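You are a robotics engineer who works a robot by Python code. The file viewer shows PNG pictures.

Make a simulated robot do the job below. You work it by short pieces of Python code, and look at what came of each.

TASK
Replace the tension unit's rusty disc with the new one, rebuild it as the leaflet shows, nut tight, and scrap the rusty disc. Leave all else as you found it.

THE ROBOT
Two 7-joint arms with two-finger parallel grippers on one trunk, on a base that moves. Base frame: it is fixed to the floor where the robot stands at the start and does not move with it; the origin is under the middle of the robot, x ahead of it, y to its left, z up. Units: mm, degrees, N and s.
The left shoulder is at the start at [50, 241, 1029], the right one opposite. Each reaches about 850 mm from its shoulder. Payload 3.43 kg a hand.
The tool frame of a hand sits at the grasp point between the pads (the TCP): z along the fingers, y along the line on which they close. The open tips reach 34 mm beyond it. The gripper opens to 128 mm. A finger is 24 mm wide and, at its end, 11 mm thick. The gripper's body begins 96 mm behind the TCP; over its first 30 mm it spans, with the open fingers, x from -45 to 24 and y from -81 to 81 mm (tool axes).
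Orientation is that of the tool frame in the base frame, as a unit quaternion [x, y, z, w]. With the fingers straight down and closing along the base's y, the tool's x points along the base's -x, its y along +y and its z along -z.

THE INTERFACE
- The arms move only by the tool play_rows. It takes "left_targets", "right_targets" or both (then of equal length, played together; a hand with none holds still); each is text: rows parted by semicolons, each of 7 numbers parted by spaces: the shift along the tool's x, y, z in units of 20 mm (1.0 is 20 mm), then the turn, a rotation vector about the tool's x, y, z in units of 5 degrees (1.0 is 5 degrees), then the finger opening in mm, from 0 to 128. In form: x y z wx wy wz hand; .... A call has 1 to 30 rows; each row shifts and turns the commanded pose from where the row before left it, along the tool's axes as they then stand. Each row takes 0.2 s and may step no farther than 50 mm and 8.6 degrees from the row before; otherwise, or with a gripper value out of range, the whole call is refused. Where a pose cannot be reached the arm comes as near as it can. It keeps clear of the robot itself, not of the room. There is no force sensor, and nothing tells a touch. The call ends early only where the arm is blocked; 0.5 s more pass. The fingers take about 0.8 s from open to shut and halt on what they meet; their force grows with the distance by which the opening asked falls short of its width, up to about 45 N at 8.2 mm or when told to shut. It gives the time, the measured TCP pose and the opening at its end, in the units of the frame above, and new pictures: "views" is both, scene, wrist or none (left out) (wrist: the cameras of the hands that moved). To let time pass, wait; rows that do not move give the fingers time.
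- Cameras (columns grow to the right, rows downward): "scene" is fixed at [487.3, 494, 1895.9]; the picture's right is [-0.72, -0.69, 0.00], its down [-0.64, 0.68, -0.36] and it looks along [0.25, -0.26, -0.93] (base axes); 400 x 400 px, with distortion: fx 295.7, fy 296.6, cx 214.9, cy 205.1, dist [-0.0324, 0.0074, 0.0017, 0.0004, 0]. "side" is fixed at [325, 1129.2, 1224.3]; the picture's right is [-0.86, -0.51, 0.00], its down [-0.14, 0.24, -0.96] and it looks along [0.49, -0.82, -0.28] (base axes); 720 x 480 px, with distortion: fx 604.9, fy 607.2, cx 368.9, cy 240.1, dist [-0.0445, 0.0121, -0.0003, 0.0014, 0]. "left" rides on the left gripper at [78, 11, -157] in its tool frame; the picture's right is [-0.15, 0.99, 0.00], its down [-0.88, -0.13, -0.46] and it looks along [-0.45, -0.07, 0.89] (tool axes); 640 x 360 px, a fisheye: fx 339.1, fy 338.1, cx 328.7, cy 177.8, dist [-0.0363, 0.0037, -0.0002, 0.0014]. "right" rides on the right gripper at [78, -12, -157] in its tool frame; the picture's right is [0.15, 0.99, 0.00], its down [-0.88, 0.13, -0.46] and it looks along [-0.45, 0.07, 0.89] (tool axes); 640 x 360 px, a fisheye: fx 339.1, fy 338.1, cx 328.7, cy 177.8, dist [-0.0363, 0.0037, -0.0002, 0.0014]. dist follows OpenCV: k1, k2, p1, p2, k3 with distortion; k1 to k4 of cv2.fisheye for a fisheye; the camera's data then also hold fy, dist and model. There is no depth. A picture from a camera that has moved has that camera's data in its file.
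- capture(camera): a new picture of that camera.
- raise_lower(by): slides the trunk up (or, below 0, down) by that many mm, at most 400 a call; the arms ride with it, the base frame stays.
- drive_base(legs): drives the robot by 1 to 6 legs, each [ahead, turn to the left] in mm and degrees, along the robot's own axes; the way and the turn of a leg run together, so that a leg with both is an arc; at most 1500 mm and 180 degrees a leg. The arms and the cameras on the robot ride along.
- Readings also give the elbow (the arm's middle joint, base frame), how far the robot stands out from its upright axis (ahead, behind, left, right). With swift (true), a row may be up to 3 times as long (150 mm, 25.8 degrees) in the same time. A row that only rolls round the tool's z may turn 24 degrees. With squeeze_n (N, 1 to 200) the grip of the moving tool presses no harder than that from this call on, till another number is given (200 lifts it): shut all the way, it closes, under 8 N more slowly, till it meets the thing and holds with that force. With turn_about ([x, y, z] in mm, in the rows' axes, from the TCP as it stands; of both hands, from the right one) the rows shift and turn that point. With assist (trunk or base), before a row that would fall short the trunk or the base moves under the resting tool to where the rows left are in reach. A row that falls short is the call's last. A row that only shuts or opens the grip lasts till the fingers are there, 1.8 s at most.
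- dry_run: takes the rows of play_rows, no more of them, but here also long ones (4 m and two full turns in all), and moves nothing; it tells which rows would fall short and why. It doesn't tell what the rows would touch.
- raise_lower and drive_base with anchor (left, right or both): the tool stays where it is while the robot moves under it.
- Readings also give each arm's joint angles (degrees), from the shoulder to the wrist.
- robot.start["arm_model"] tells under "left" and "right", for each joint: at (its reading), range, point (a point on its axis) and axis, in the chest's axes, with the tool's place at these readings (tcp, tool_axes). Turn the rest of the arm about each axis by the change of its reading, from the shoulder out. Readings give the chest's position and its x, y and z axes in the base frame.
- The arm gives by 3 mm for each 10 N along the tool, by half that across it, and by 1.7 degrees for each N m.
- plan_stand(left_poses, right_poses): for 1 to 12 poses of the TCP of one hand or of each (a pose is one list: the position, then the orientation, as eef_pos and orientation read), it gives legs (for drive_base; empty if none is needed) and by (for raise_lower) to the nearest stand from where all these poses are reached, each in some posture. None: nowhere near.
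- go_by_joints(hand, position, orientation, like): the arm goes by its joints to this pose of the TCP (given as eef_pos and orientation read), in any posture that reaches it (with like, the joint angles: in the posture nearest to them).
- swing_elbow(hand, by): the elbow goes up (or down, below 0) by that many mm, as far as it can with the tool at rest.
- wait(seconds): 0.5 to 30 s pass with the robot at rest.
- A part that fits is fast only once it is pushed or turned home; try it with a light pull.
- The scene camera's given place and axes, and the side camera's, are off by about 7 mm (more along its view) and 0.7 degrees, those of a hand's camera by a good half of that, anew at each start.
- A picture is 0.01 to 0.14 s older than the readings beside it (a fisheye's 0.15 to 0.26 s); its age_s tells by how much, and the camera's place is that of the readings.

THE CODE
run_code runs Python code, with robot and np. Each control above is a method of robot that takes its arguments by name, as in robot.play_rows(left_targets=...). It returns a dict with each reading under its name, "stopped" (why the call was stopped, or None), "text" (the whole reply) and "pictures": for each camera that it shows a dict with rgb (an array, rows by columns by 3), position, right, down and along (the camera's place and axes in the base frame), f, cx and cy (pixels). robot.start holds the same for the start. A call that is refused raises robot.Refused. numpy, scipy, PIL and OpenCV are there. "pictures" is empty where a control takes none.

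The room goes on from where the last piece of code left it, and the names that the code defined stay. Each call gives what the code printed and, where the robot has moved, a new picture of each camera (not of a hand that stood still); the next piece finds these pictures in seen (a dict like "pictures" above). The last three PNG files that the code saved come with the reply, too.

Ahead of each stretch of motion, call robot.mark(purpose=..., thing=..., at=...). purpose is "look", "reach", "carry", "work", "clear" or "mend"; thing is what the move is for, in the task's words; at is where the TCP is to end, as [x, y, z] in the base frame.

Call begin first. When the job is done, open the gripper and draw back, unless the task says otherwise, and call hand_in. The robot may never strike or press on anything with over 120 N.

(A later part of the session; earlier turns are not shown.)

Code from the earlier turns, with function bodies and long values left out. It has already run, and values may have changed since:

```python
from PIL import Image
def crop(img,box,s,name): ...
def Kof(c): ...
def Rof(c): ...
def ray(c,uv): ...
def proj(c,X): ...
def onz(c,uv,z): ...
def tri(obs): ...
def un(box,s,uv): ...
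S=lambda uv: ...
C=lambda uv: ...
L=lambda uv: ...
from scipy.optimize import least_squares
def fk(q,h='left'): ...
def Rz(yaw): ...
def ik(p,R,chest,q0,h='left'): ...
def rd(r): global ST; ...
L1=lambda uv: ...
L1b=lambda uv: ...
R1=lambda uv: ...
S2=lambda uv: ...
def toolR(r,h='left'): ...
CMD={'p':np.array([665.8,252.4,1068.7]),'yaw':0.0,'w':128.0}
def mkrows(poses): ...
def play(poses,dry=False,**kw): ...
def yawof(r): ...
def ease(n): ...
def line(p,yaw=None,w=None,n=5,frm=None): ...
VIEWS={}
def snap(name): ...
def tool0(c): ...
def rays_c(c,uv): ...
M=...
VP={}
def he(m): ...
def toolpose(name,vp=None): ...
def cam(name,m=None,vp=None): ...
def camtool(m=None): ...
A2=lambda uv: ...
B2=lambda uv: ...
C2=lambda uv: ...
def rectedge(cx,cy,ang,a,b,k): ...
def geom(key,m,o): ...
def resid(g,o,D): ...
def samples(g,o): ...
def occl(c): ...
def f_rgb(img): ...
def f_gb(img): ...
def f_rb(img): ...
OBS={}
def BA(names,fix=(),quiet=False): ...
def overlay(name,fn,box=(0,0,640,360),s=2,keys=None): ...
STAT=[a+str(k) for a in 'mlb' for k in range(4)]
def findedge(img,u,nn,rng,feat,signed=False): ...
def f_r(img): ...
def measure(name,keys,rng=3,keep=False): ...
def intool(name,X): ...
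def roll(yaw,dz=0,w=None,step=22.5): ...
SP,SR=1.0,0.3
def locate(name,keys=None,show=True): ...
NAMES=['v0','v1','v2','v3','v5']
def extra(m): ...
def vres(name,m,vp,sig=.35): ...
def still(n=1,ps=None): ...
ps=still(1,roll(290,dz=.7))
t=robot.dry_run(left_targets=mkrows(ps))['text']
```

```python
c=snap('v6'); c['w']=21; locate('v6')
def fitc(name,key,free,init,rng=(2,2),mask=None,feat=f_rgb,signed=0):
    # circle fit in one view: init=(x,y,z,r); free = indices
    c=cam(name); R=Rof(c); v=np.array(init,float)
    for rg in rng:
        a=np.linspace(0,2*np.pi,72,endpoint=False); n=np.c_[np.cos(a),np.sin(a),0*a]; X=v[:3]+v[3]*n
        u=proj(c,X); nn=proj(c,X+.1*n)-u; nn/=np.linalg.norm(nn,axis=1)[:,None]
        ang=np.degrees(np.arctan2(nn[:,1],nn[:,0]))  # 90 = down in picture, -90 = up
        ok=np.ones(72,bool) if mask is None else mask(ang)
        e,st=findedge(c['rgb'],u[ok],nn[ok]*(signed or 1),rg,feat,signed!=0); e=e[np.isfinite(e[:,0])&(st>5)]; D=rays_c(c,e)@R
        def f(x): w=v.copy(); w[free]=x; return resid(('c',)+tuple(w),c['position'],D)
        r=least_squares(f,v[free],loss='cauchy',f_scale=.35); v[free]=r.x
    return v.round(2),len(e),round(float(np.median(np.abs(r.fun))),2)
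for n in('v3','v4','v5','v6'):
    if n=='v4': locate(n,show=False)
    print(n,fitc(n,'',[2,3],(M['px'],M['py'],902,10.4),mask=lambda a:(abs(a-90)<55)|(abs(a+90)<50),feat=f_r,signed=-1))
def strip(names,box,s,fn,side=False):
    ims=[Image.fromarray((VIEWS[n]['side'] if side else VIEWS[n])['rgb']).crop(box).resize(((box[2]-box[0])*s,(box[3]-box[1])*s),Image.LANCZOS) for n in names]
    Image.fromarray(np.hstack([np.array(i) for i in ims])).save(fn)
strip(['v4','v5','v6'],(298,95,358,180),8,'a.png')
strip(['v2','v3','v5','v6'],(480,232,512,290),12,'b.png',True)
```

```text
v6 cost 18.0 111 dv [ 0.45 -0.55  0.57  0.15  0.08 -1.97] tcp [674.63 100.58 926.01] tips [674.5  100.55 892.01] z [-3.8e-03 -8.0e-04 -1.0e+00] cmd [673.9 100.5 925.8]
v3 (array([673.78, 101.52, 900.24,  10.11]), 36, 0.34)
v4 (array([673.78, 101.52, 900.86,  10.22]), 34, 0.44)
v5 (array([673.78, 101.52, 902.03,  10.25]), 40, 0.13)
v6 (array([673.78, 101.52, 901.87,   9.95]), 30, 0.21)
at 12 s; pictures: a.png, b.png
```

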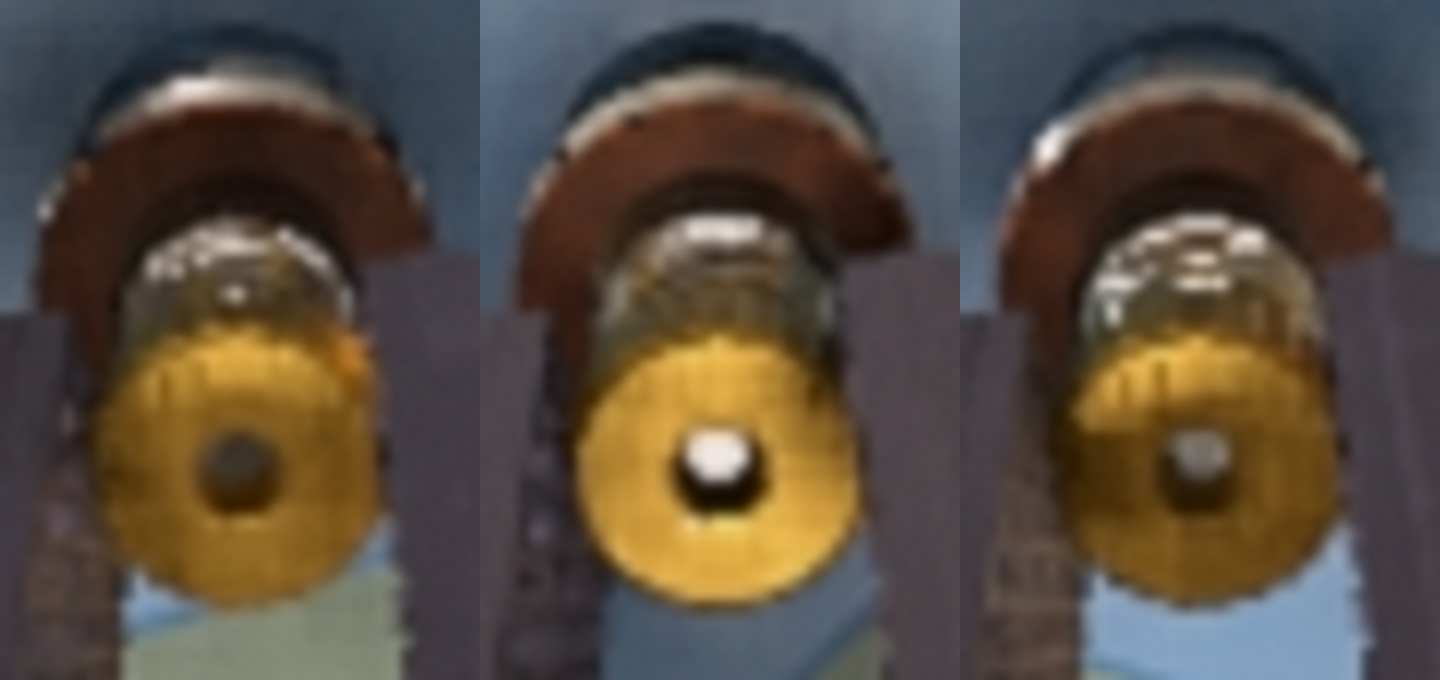

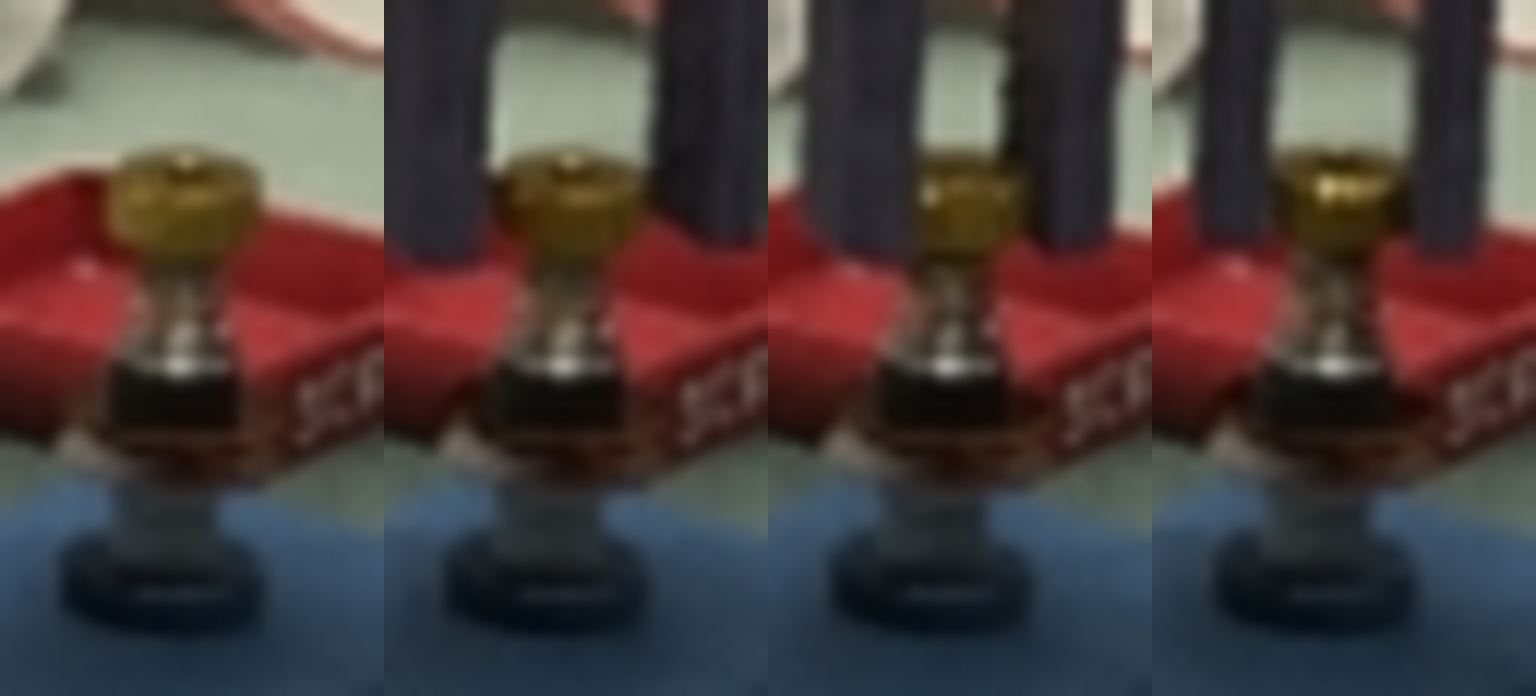

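```python
play(still(1,line(CMD['p']+[0,0,3],n=1)))
c=snap('v7'); c['w']=21; locate('v7')
strip(['v6','v7'],(298,95,358,180),8,'a.png')
strip(['v6','v7'],(450,232,540,310),8,'b.png',True)
```

```text
t 12.5 stop None L [672.8, 101.7, 924.6] [0.574, 0.819, -0.002, 0.0] w 20.1 q [140.8, 15.4, -134.4, 94.8, -39.5, 69.1, 159.3] chest [226.0, 0.5, 1026.7]
   cmd [673.9 100.5 928.8] 290.0 err [-1.1  1.2 -4.2] yaw -70.05
v7 cost 23.5 118 dv [ 0.64 -0.4   0.48  0.05  0.19  0.14] tcp [674.85 100.75 925.98] tips [674.66 100.68 891.98] z [-0.0057 -0.0022 -1.    ] cmd [673.9 100.5 928.8]
at 13 s; pictures: scene, side, a.png, b.png
```

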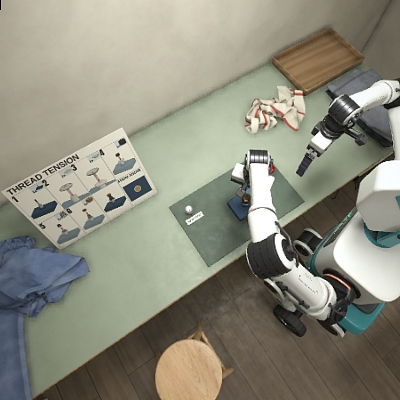

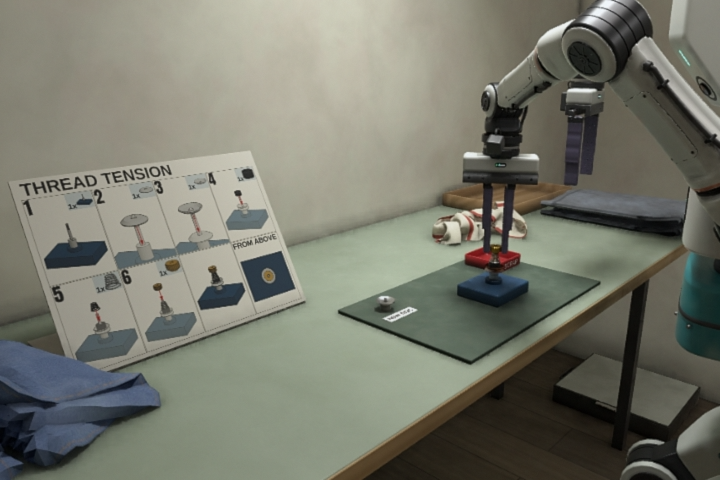

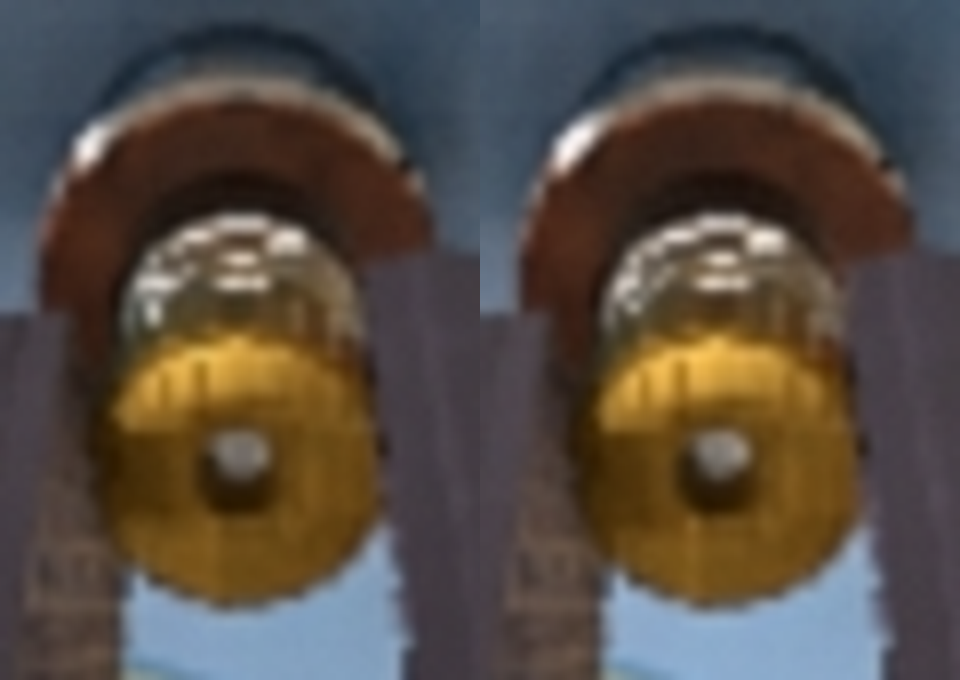

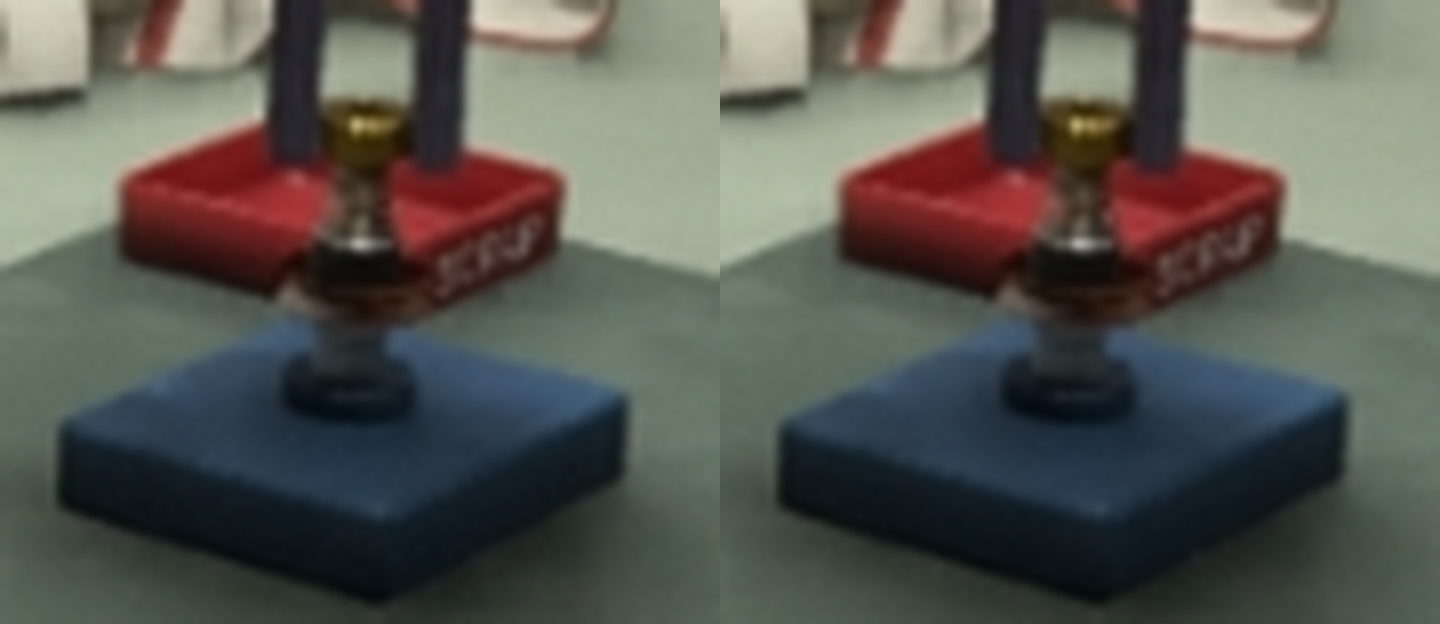

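```python
c=snap('v7b'); c['w']=21; locate('v7b'); print(c['age_s'],c['position'],VIEWS['v7']['position'],VIEWS['v6']['position'])
r=robot.wait(seconds=.5); rd(r)
c=snap('v7c'); c['w']=21; locate('v7c')
strip(['v6','v7b','v7c'],(298,95,358,180),8,'a.png')
```

```text
v7b cost 23.6 115 dv [ 0.58 -0.46  0.47  0.05  0.18  0.15] tcp [674.78 100.7  925.97] tips [674.6  100.63 891.97] z [-0.0055 -0.0022 -1.    ] cmd [673.9 100.5 928.8]
0.196 [ 658.2  178.7 1082.3] [ 658.2  178.7 1082.3] [ 658.   178.7 1082.2]
t 13.0 stop None L [672.8, 101.7, 924.6] [0.574, 0.819, -0.002, 0.0] w 20.1 q [140.7, 15.4, -134.3, 94.8, -39.5, 69.1, 159.3] chest [226.0, 0.6, 1026.8]
v7c cost 20.5 115 dv [ 0.6  -0.39  0.49  0.04  0.18  0.1 ] tcp [674.83 100.73 926.01] tips [674.63 100.64 892.01] z [-0.0058 -0.0026 -1.    ] cmd [673.9 100.5 928.8]
at 13 s; pictures: scene, side, a.png
```

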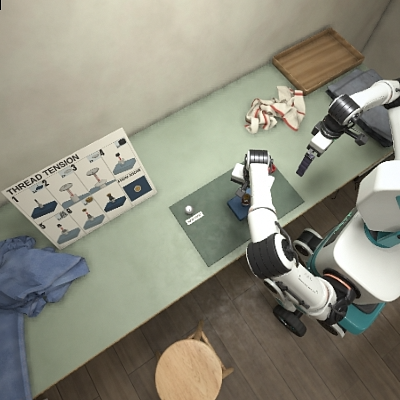

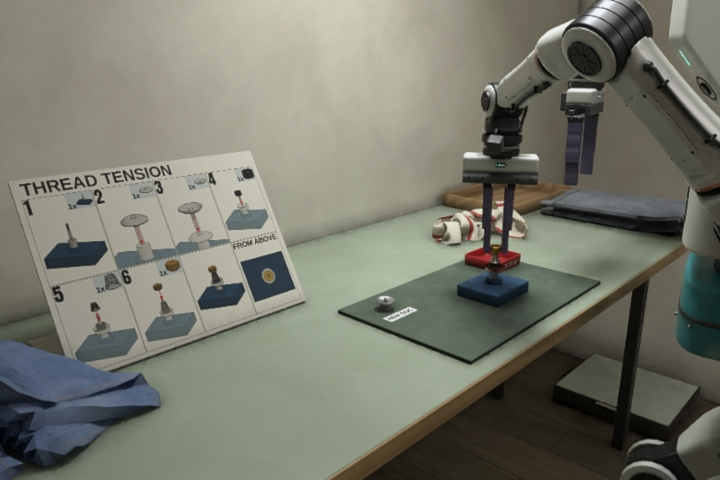

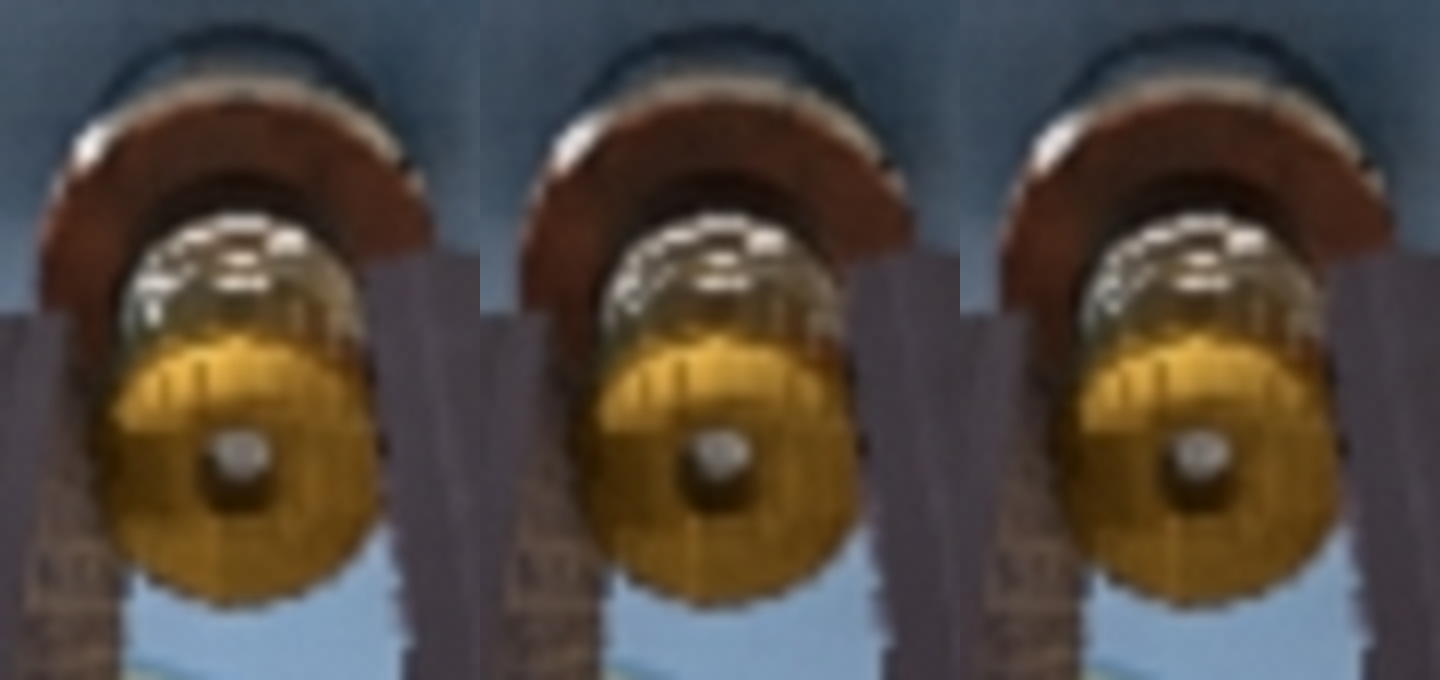

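```python
robot.mark(purpose='work',thing="tension unit's nut",at=[673.7,101.0,928.5])
p=np.array([673.7,101.0,928.6])
ps=[(CMD['p'].copy(),290,32),(p,290,32)]
sv=dict(CMD); CMD.update(p=p,w=32); ps+=roll(-35,w=32,step=23.5); CMD.update(sv)
print(len(ps)); t=robot.dry_run(left_targets=mkrows(ps))['text']; print(t)
if 'every row is in reach' in t:
    play(still(1,ps)); c=snap('v8'); locate('v8'); print(intool('v8',[M['px'],M['py'],902.7]))
    crop(c['rgb'],(270,80,390,190),8,'a.png')
```

```text
18
every row is in reach
t 17.5 stop None L [672.7, 101.3, 928.9] [0.302, 0.953, 0.0, 0.0] w 32.3 q [108.5, 27.9, -89.4, 94.6, -72.9, 97.7, -147.2] chest [225.5, 0.5, 1026.9]
   cmd [673.7 101.  928.6] -35.00000000000006 err [-1.   0.3  0.3] yaw -35.17
v8 cost 13.1 184 dv [-0.1  -0.82  0.47 -0.03  0.09  0.14] tcp [673.73 101.02 930.3 ] tips [673.71 100.96 896.3 ] z [-7.0e-04 -1.8e-03 -1.0e+00] cmd [673.7 101.  928.6]
[ 0.26  0.48 27.59]
at 17 s; pictures: scene, left, side, a.png
```

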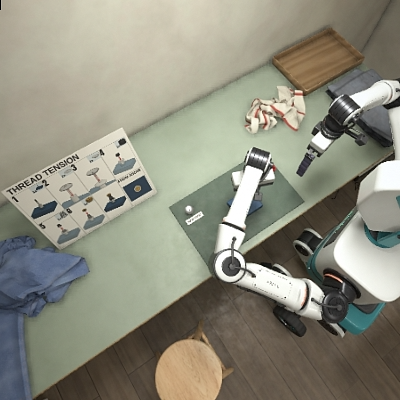

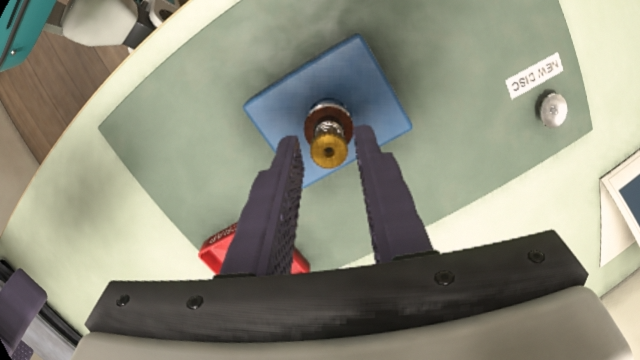

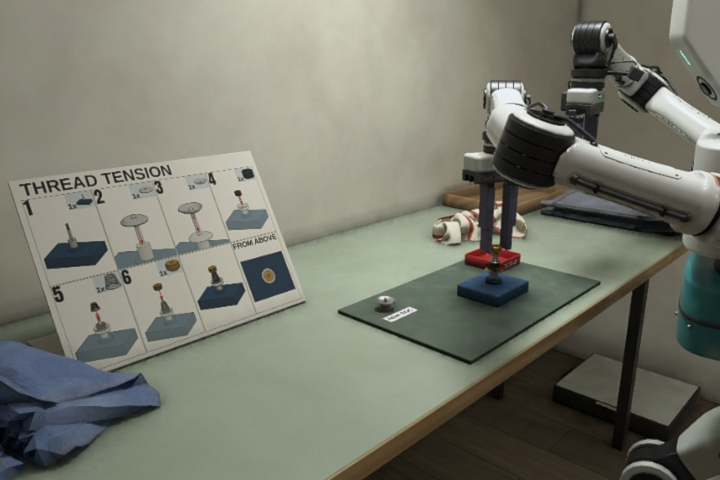

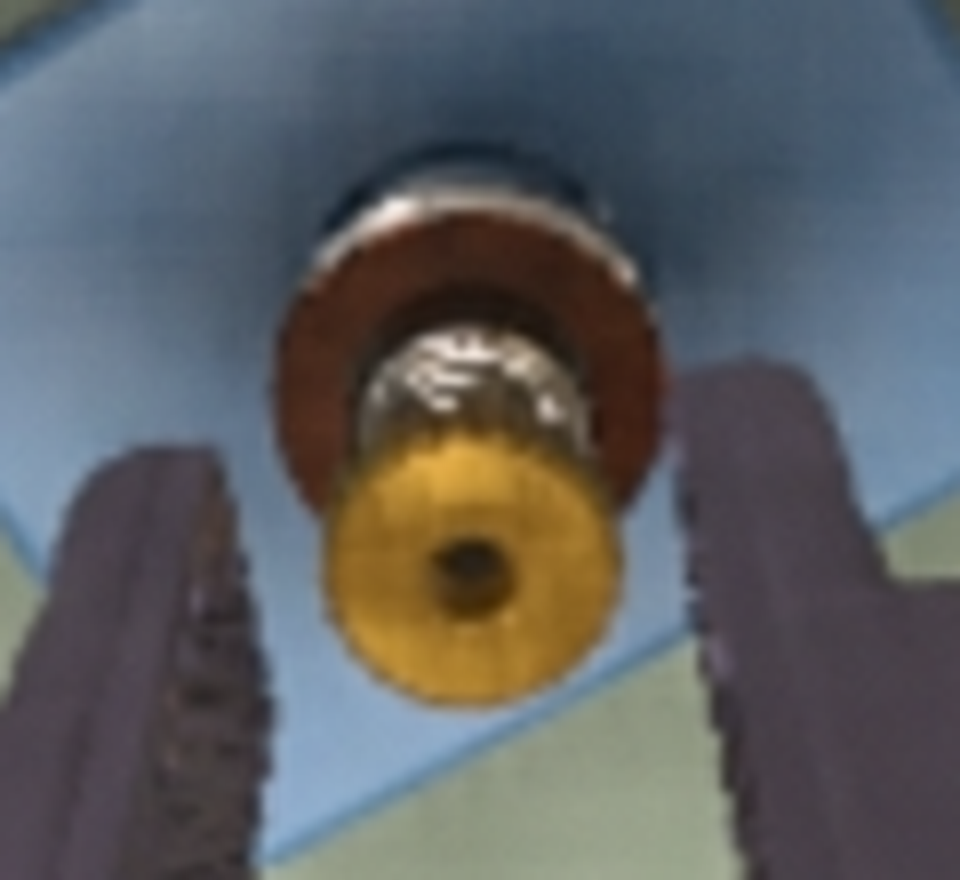

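```python
def seq(*steps):
    sv={k:(v.copy() if hasattr(v,'copy') else v) for k,v in CMD.items()}; ps=[]
    for s in steps:
        ps+=s(); CMD.update(p=np.array(ps[-1][0],float),yaw=ps[-1][1],w=ps[-1][2])
    CMD.update(sv); return ps
def grip(w): return [(CMD['p'].copy(),CMD['yaw'],w)]
def safe(ps,**kw):
    t=robot.dry_run(left_targets=mkrows(ps))['text']
    if 'every row is in reach' not in t: print(t); raise SystemExit
    return play(ps,**kw)
p=np.array([673.7,101.4,927.3])
ps=seq(lambda:line(p,w=26,n=1),lambda:grip(0),lambda:still(1),lambda:roll(295,dz=2.2,step=23.5),lambda:line(CMD['p']+[0,0,2],n=1),lambda:still(2))
print(len(ps)); safe(ps)
c=snap('v9'); c['w']=21; locate('v9')
strip(['v7c','v9'],(298,95,358,180),8,'a.png')
strip(['v7c','v9'],(470,232,520,295),12,'b.png',True)
```

```text
22
t 22.3 stop None L [672.9, 101.4, 929.0] [0.537, 0.843, -0.001, 0.0] w 20.5 q [141.0, 15.6, -134.1, 94.6, -39.5, 69.6, 164.4] chest [225.8, 0.6, 1026.8]
   cmd [673.7 101.4 931.5] 295.00000000000006 err [-0.8  0.  -2.5] yaw -65.0
v9 cost 17.5 120 dv [ 0.25 -0.54  0.68  0.02  0.22  0.15] tcp [674.65 101.53 929.79] tips [674.52 101.54 895.79] z [-4.e-03  2.e-04 -1.e+00] cmd [673.7 101.4 931.5]
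at 22 s; pictures: scene, left, side, a.png, b.png
```

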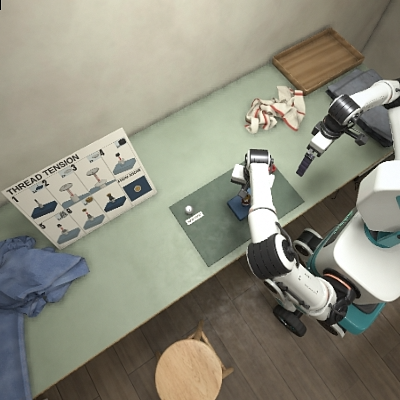

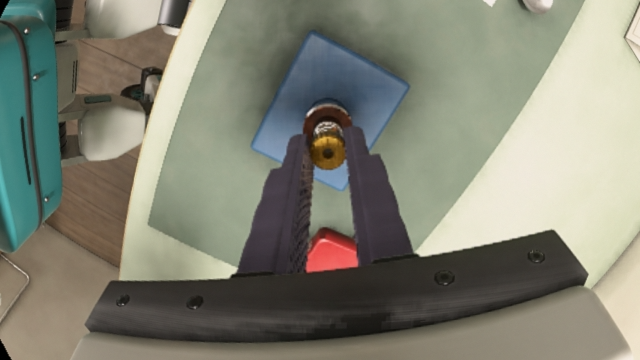

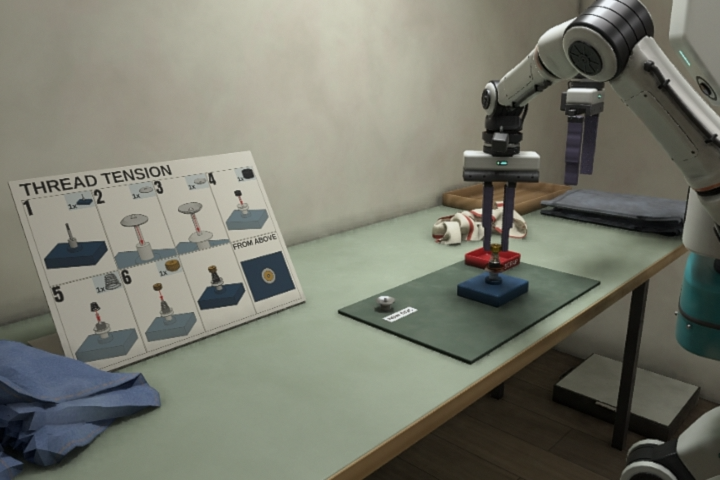

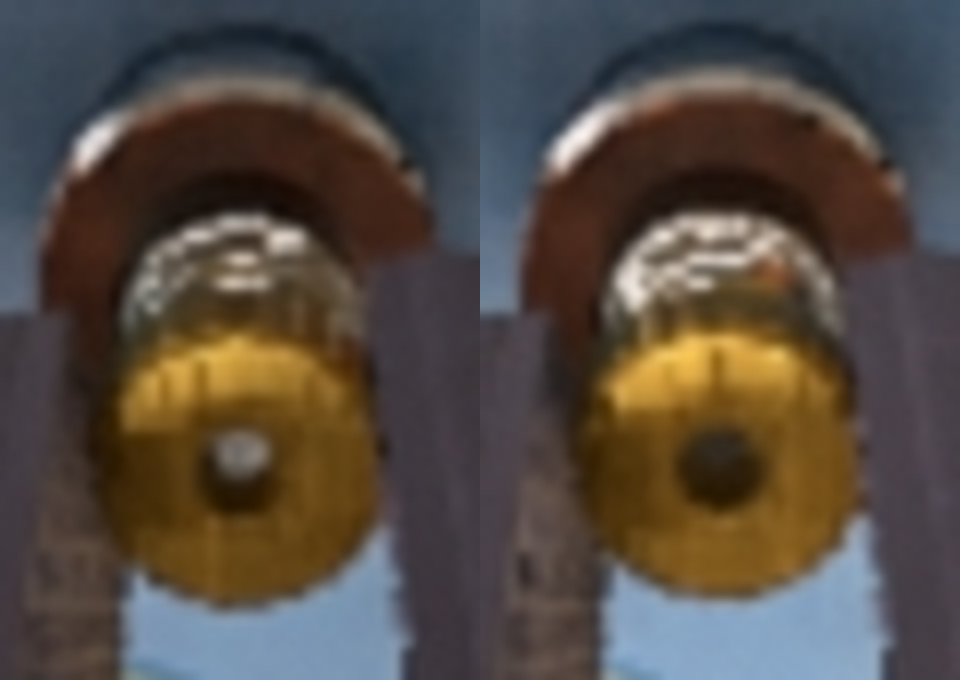

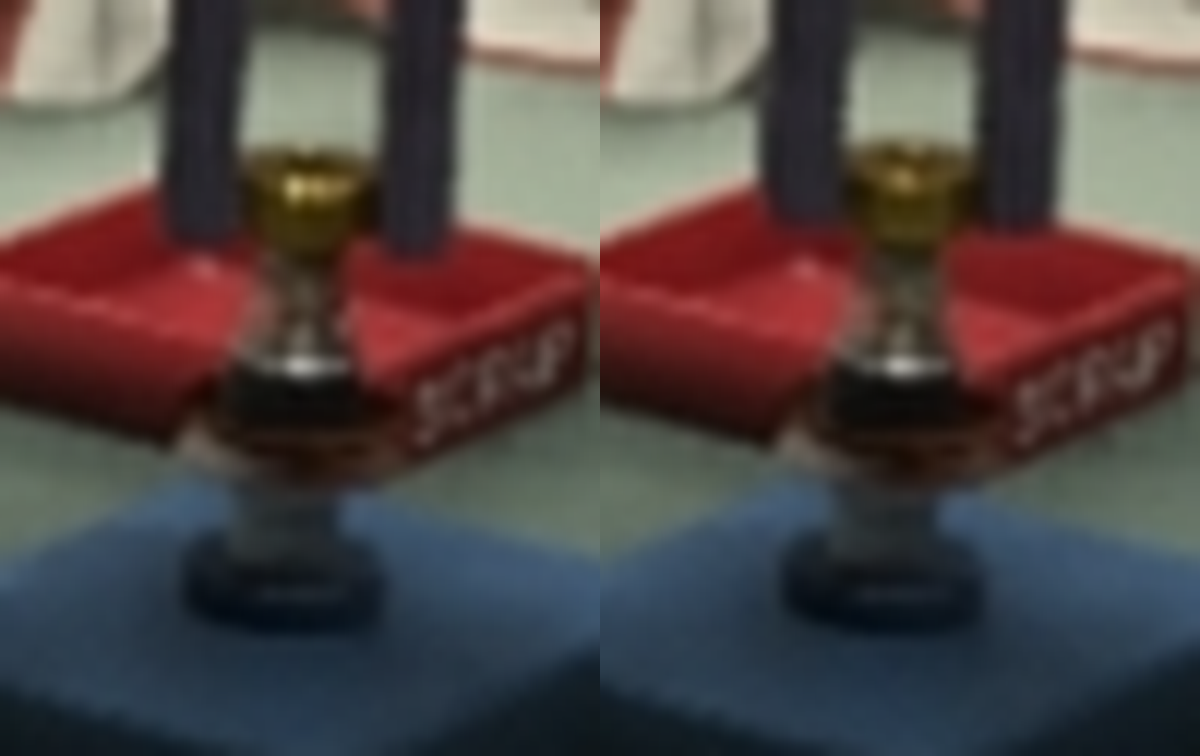

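```python
def unstroke(z,name,y0=-45,y1=297):
    p=np.array([673.7,101.4,z])
    safe(seq(lambda:grip(32),lambda:line(p,n=1),lambda:roll(y0,step=23.5),lambda:grip(0)))
    safe(seq(lambda:still(1),lambda:roll(y1,dz=2.2,step=23.5),lambda:line(CMD['p']+[0,0,2],n=1),lambda:still(2)))
    c=snap(name); c['w']=21; locate(name)
robot.mark(purpose='work',thing="tension unit's nut",at=[673.7,101.4,932.5])
unstroke(928.3,'v10')
strip(['v9','v10'],(298,95,358,180),8,'a.png')
strip(['v9','v10'],(470,232,520,295),12,'b.png',True)
```

```text
t 27.7 stop None L [673.1, 101.5, 928.9] [0.384, 0.923, -0.001, 0.0] w 21.5 q [107.1, 28.0, -87.9, 94.6, -73.9, 98.6, -157.1] chest [225.6, 0.8, 1029.8]
   cmd [673.7 101.4 928.3] -45.00000000000006 err [-0.6  0.1  0.6] yaw -45.18
t 32.0 stop None L [673.2, 101.6, 928.8] [0.523, 0.852, -0.001, -0.002] w 21.5 q [140.2, 16.1, -133.0, 94.3, -40.5, 70.6, 166.9] chest [225.3, 0.2, 1028.3]
   cmd [673.7 101.4 932.5] 297.00000000000006 err [-0.5  0.2 -3.7] yaw -63.09
v10 cost 17.7 131 dv [ 0.64 -0.82  0.99 -0.15  0.03  0.07] tcp [674.67 101.37 930.35] tips [674.45 101.32 896.35] z [-0.0063 -0.0013 -1.    ] cmd [673.7 101.4 932.5]
at 32 s; pictures: scene, side, a.png, b.png
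```

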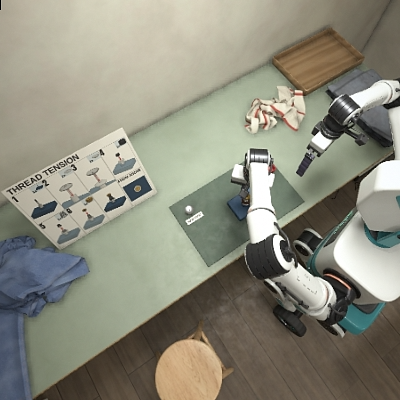

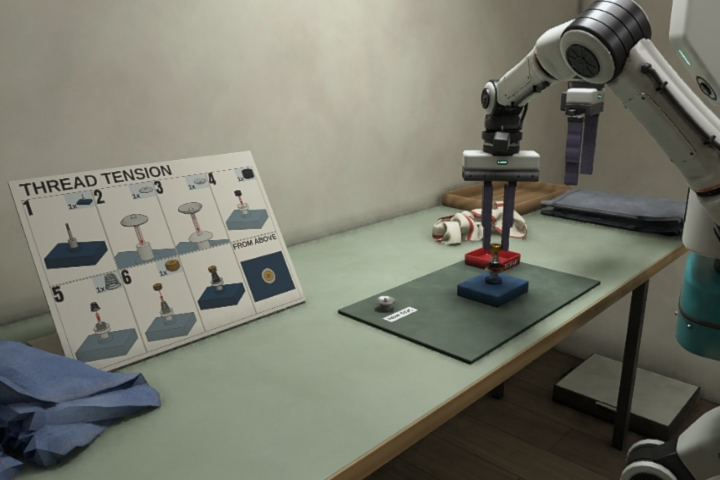

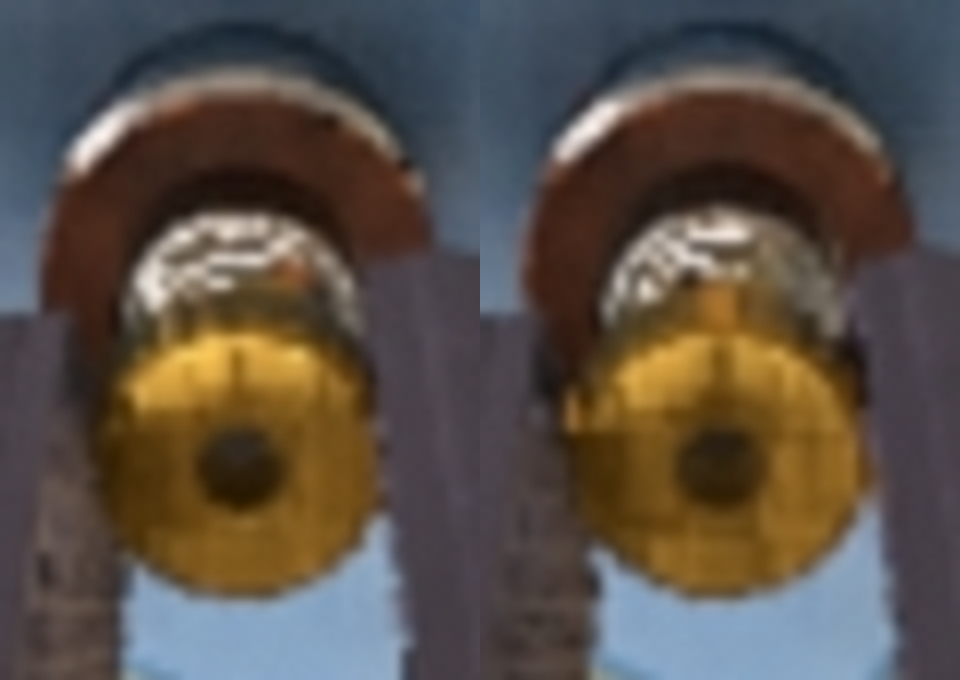

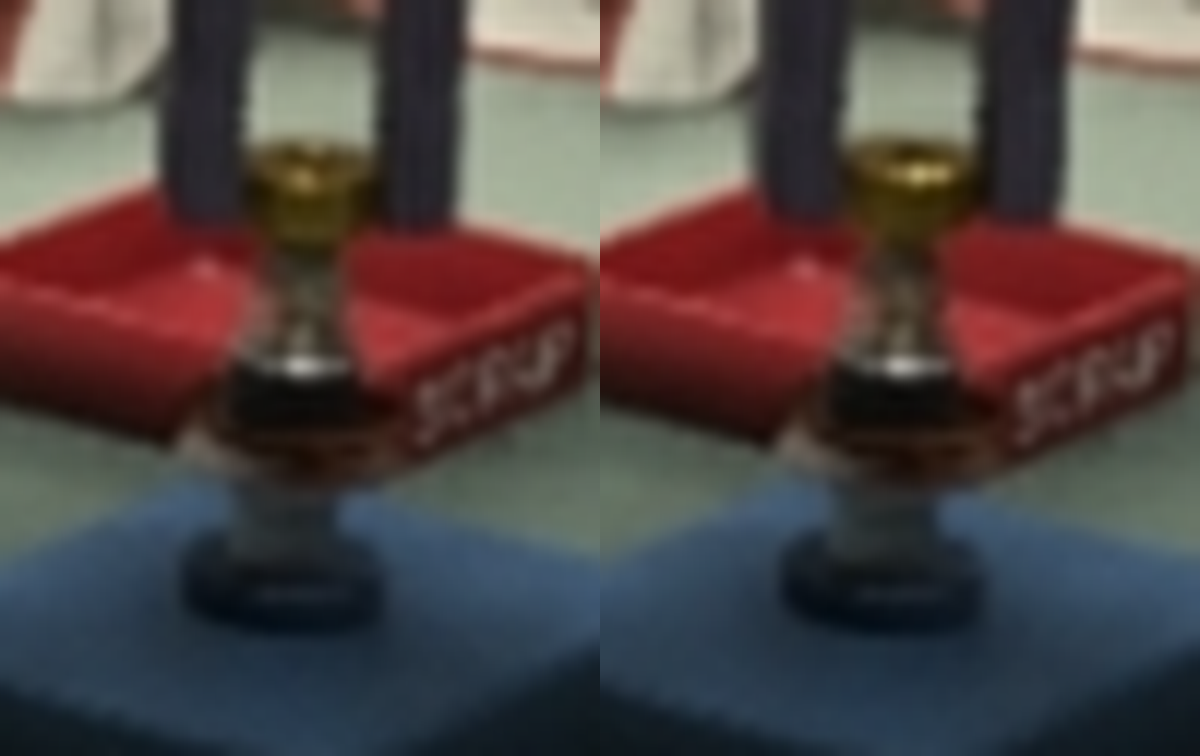

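```python
robot.mark(purpose='work',thing="tension unit's nut",at=[673.7,101.4,933.4])
unstroke(929.2,'v11')
strip(['v10','v11'],(298,95,358,180),8,'a.png')
strip(['v3','v10','v11'],(475,232,515,295),12,'b.png',True)
```

```text
t 37.8 stop None L [673.1, 101.9, 928.7] [0.383, 0.924, -0.001, 0.001] w 20.7 q [107.4, 28.0, -87.6, 94.5, -73.8, 98.9, -156.9] chest [224.9, -0.8, 1028.6]
   cmd [673.7 101.4 929.2] -45.00000000000006 err [-0.6  0.5 -0.5] yaw -45.03
t 42.1 stop None L [673.3, 100.1, 930.5] [0.522, 0.853, -0.001, 0.001] w 20.1 q [140.0, 16.6, -132.4, 94.5, -41.2, 70.7, 167.5] chest [225.5, -1.3, 1028.2]
   cmd [673.7 101.4 933.4] 297.00000000000006 err [-0.4 -1.3 -2.9] yaw -62.93
v11 cost 17.3 133 dv [-0.52 -0.84  0.93 -0.08  0.16  0.07] tcp [674.56 101.41 931.15] tips [674.5  101.31 897.15] z [-0.0019 -0.0028 -1.    ] cmd [673.7 101.4 933.4]
at 42 s; pictures: scene, side, a.png, b.png
```

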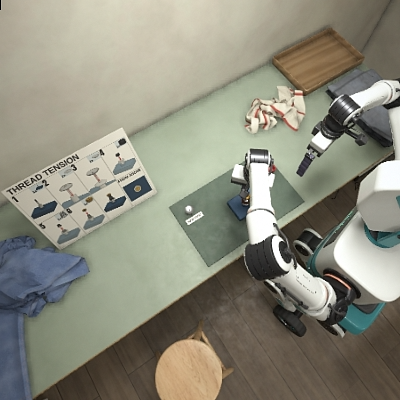

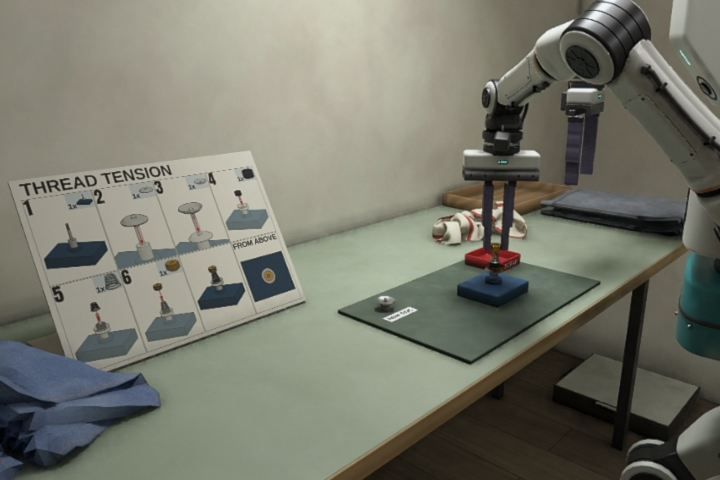

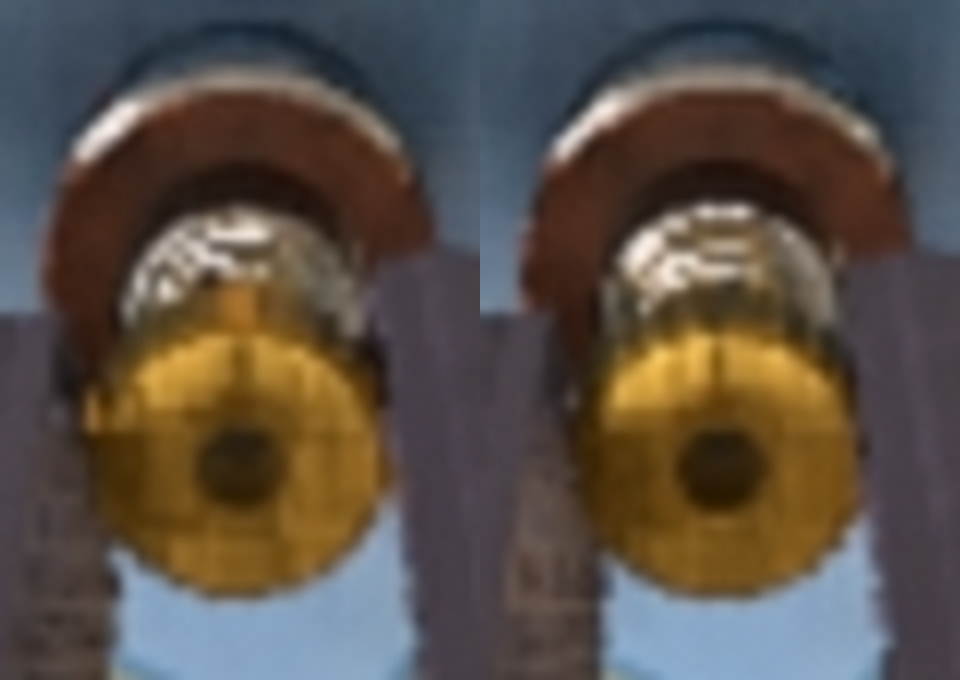

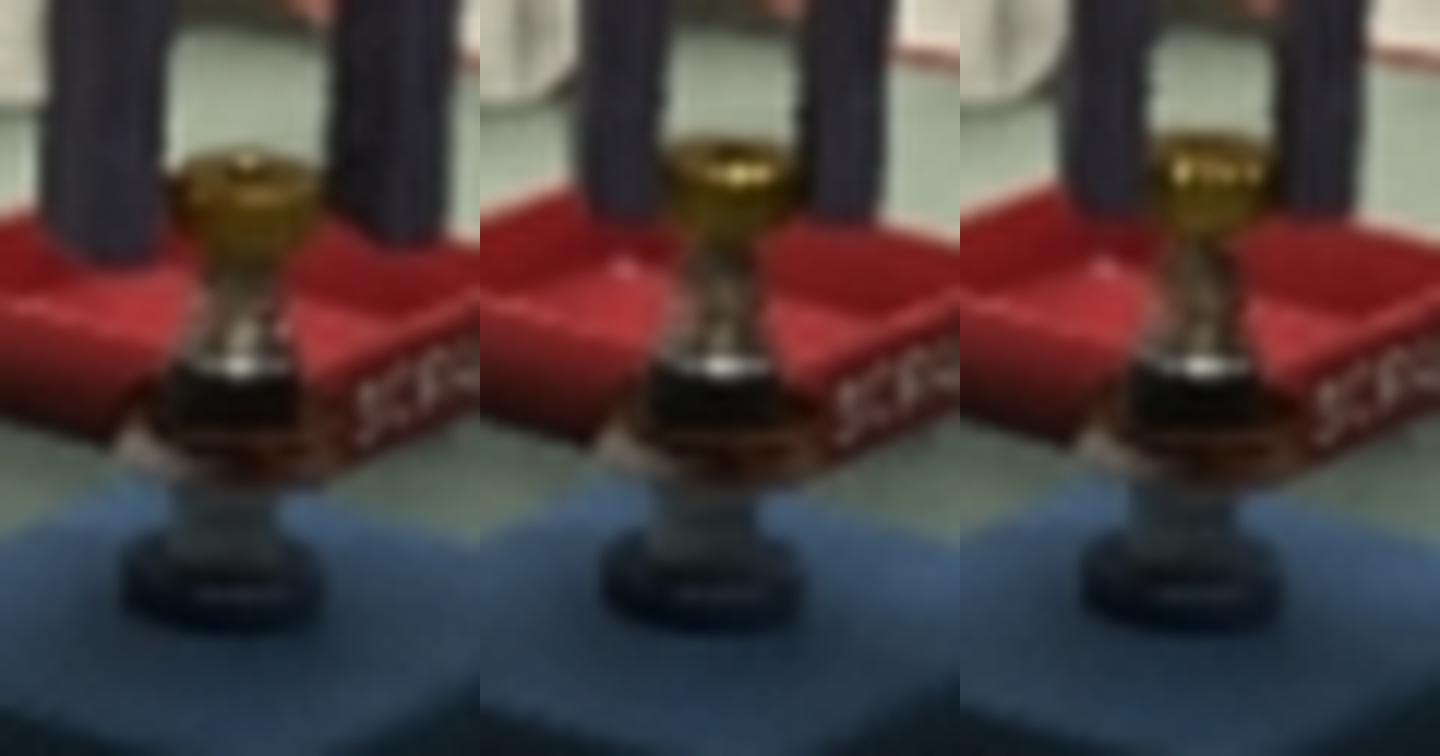

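```python
zz=929.2; last='v11'
for i in range(3):
    zz+=0.85; name='v%d'%(12+i)
    robot.mark(purpose='work',thing="tension unit's nut",at=[673.7,101.4,zz+4.2])
    unstroke(zz,name); last=name
    gap=toolpose(name)[0][2]-CMD['p'][2]; print('gap',round(gap,2))
    if gap>-1.0: break
strip(['v11',last],(298,95,358,180),8,'a.png')
strip(['v3','v11',last],(475,232,515,295),12,'b.png',True)
```

```text
t 47.5 stop None L [674.9, 100.7, 929.0] [0.385, 0.923, 0.002, 0.001] w 21.5 q [106.7, 27.9, -87.1, 94.6, -74.4, 99.4, -156.9] chest [225.4, -1.3, 1028.4]
   cmd [673.7  101.4  930.05] -45.00000000000006 err [ 1.2 -0.7 -1.1] yaw -45.28
t 51.8 stop None L [673.2, 101.7, 930.8] [0.52, 0.854, 0.001, -0.001] w 21.5 q [139.8, 16.7, -132.0, 94.1, -41.5, 71.4, 167.7] chest [225.4, -1.3, 1027.9]
   cmd [673.7  101.4  934.25] 297.00000000000006 err [-0.5  0.3 -3.5] yaw -62.67
v12 cost 17.4 133 dv [-0.78 -0.61  0.73 -0.03  0.14  0.07] tcp [675.01 102.03 932.55] tips [674.89 102.04 898.55] z [-3.4e-03  2.0e-04 -1.0e+00] cmd [673.7  101.4  934.25]
gap -1.7
t 57.4 stop None L [672.8, 101.1, 928.1] [0.385, 0.923, 0.0, 0.002] w 20.5 q [106.4, 27.9, -86.8, 94.8, -74.7, 99.3, -156.6] chest [225.0, 0.3, 1029.6]
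   cmd [673.7 101.4 930.9] -45.00000000000006 err [-0.9 -0.3 -2.8] yaw -45.28
t 61.7 stop None L [672.7, 100.8, 931.8] [0.52, 0.854, 0.0, 0.001] w 20.4 q [139.1, 17.3, -130.8, 94.2, -42.5, 71.9, 168.5] chest [224.7, 0.1, 1027.8]
   cmd [673.7 101.4 935.1] 297.00000000000006 err [-1.  -0.6 -3.3] yaw -62.67
v13 cost 16.6 132 dv [ 0.49  0.16  0.21 -0.08 -0.03  0.16] tcp [674.99 101.07 932.69] tips [674.94 101.01 898.69] z [-0.0015 -0.0019 -1.    ] cmd [673.7 101.4 935.1]
gap -2.41
t 67.0 stop None L [674.2, 101.5, 928.6] [0.385, 0.923, -0.001, 0.001] w 21.7 q [106.5, 27.9, -86.7, 94.4, -74.4, 99.5, -157.0] chest [225.2, 0.5, 1028.5]
   cmd [673.7  101.4  931.75] -45.00000000000006 err [ 0.5  0.1 -3.2] yaw -45.28
t 71.3 stop None L [673.5, 101.2, 932.9] [0.521, 0.853, 0.002, 0.0] w 21.7 q [138.5, 17.7, -129.8, 94.2, -43.6, 72.5, 169.4] chest [225.2, -0.2, 1028.0]
   cmd [673.7  101.4  935.95] 297.00000000000006 err [-0.2 -0.2 -3.1] yaw -62.83
v14 cost 17.4 136 dv [-0.11 -0.02  0.78 -0.03  0.1   0.16] tcp [674.71 101.21 933.09] tips [674.67 101.29 899.09] z [-0.001   0.0021 -1.    ] cmd [673.7  101.4  935.95]
gap -2.86
at 71 s; pictures: scene, side, a.png, b.png
```

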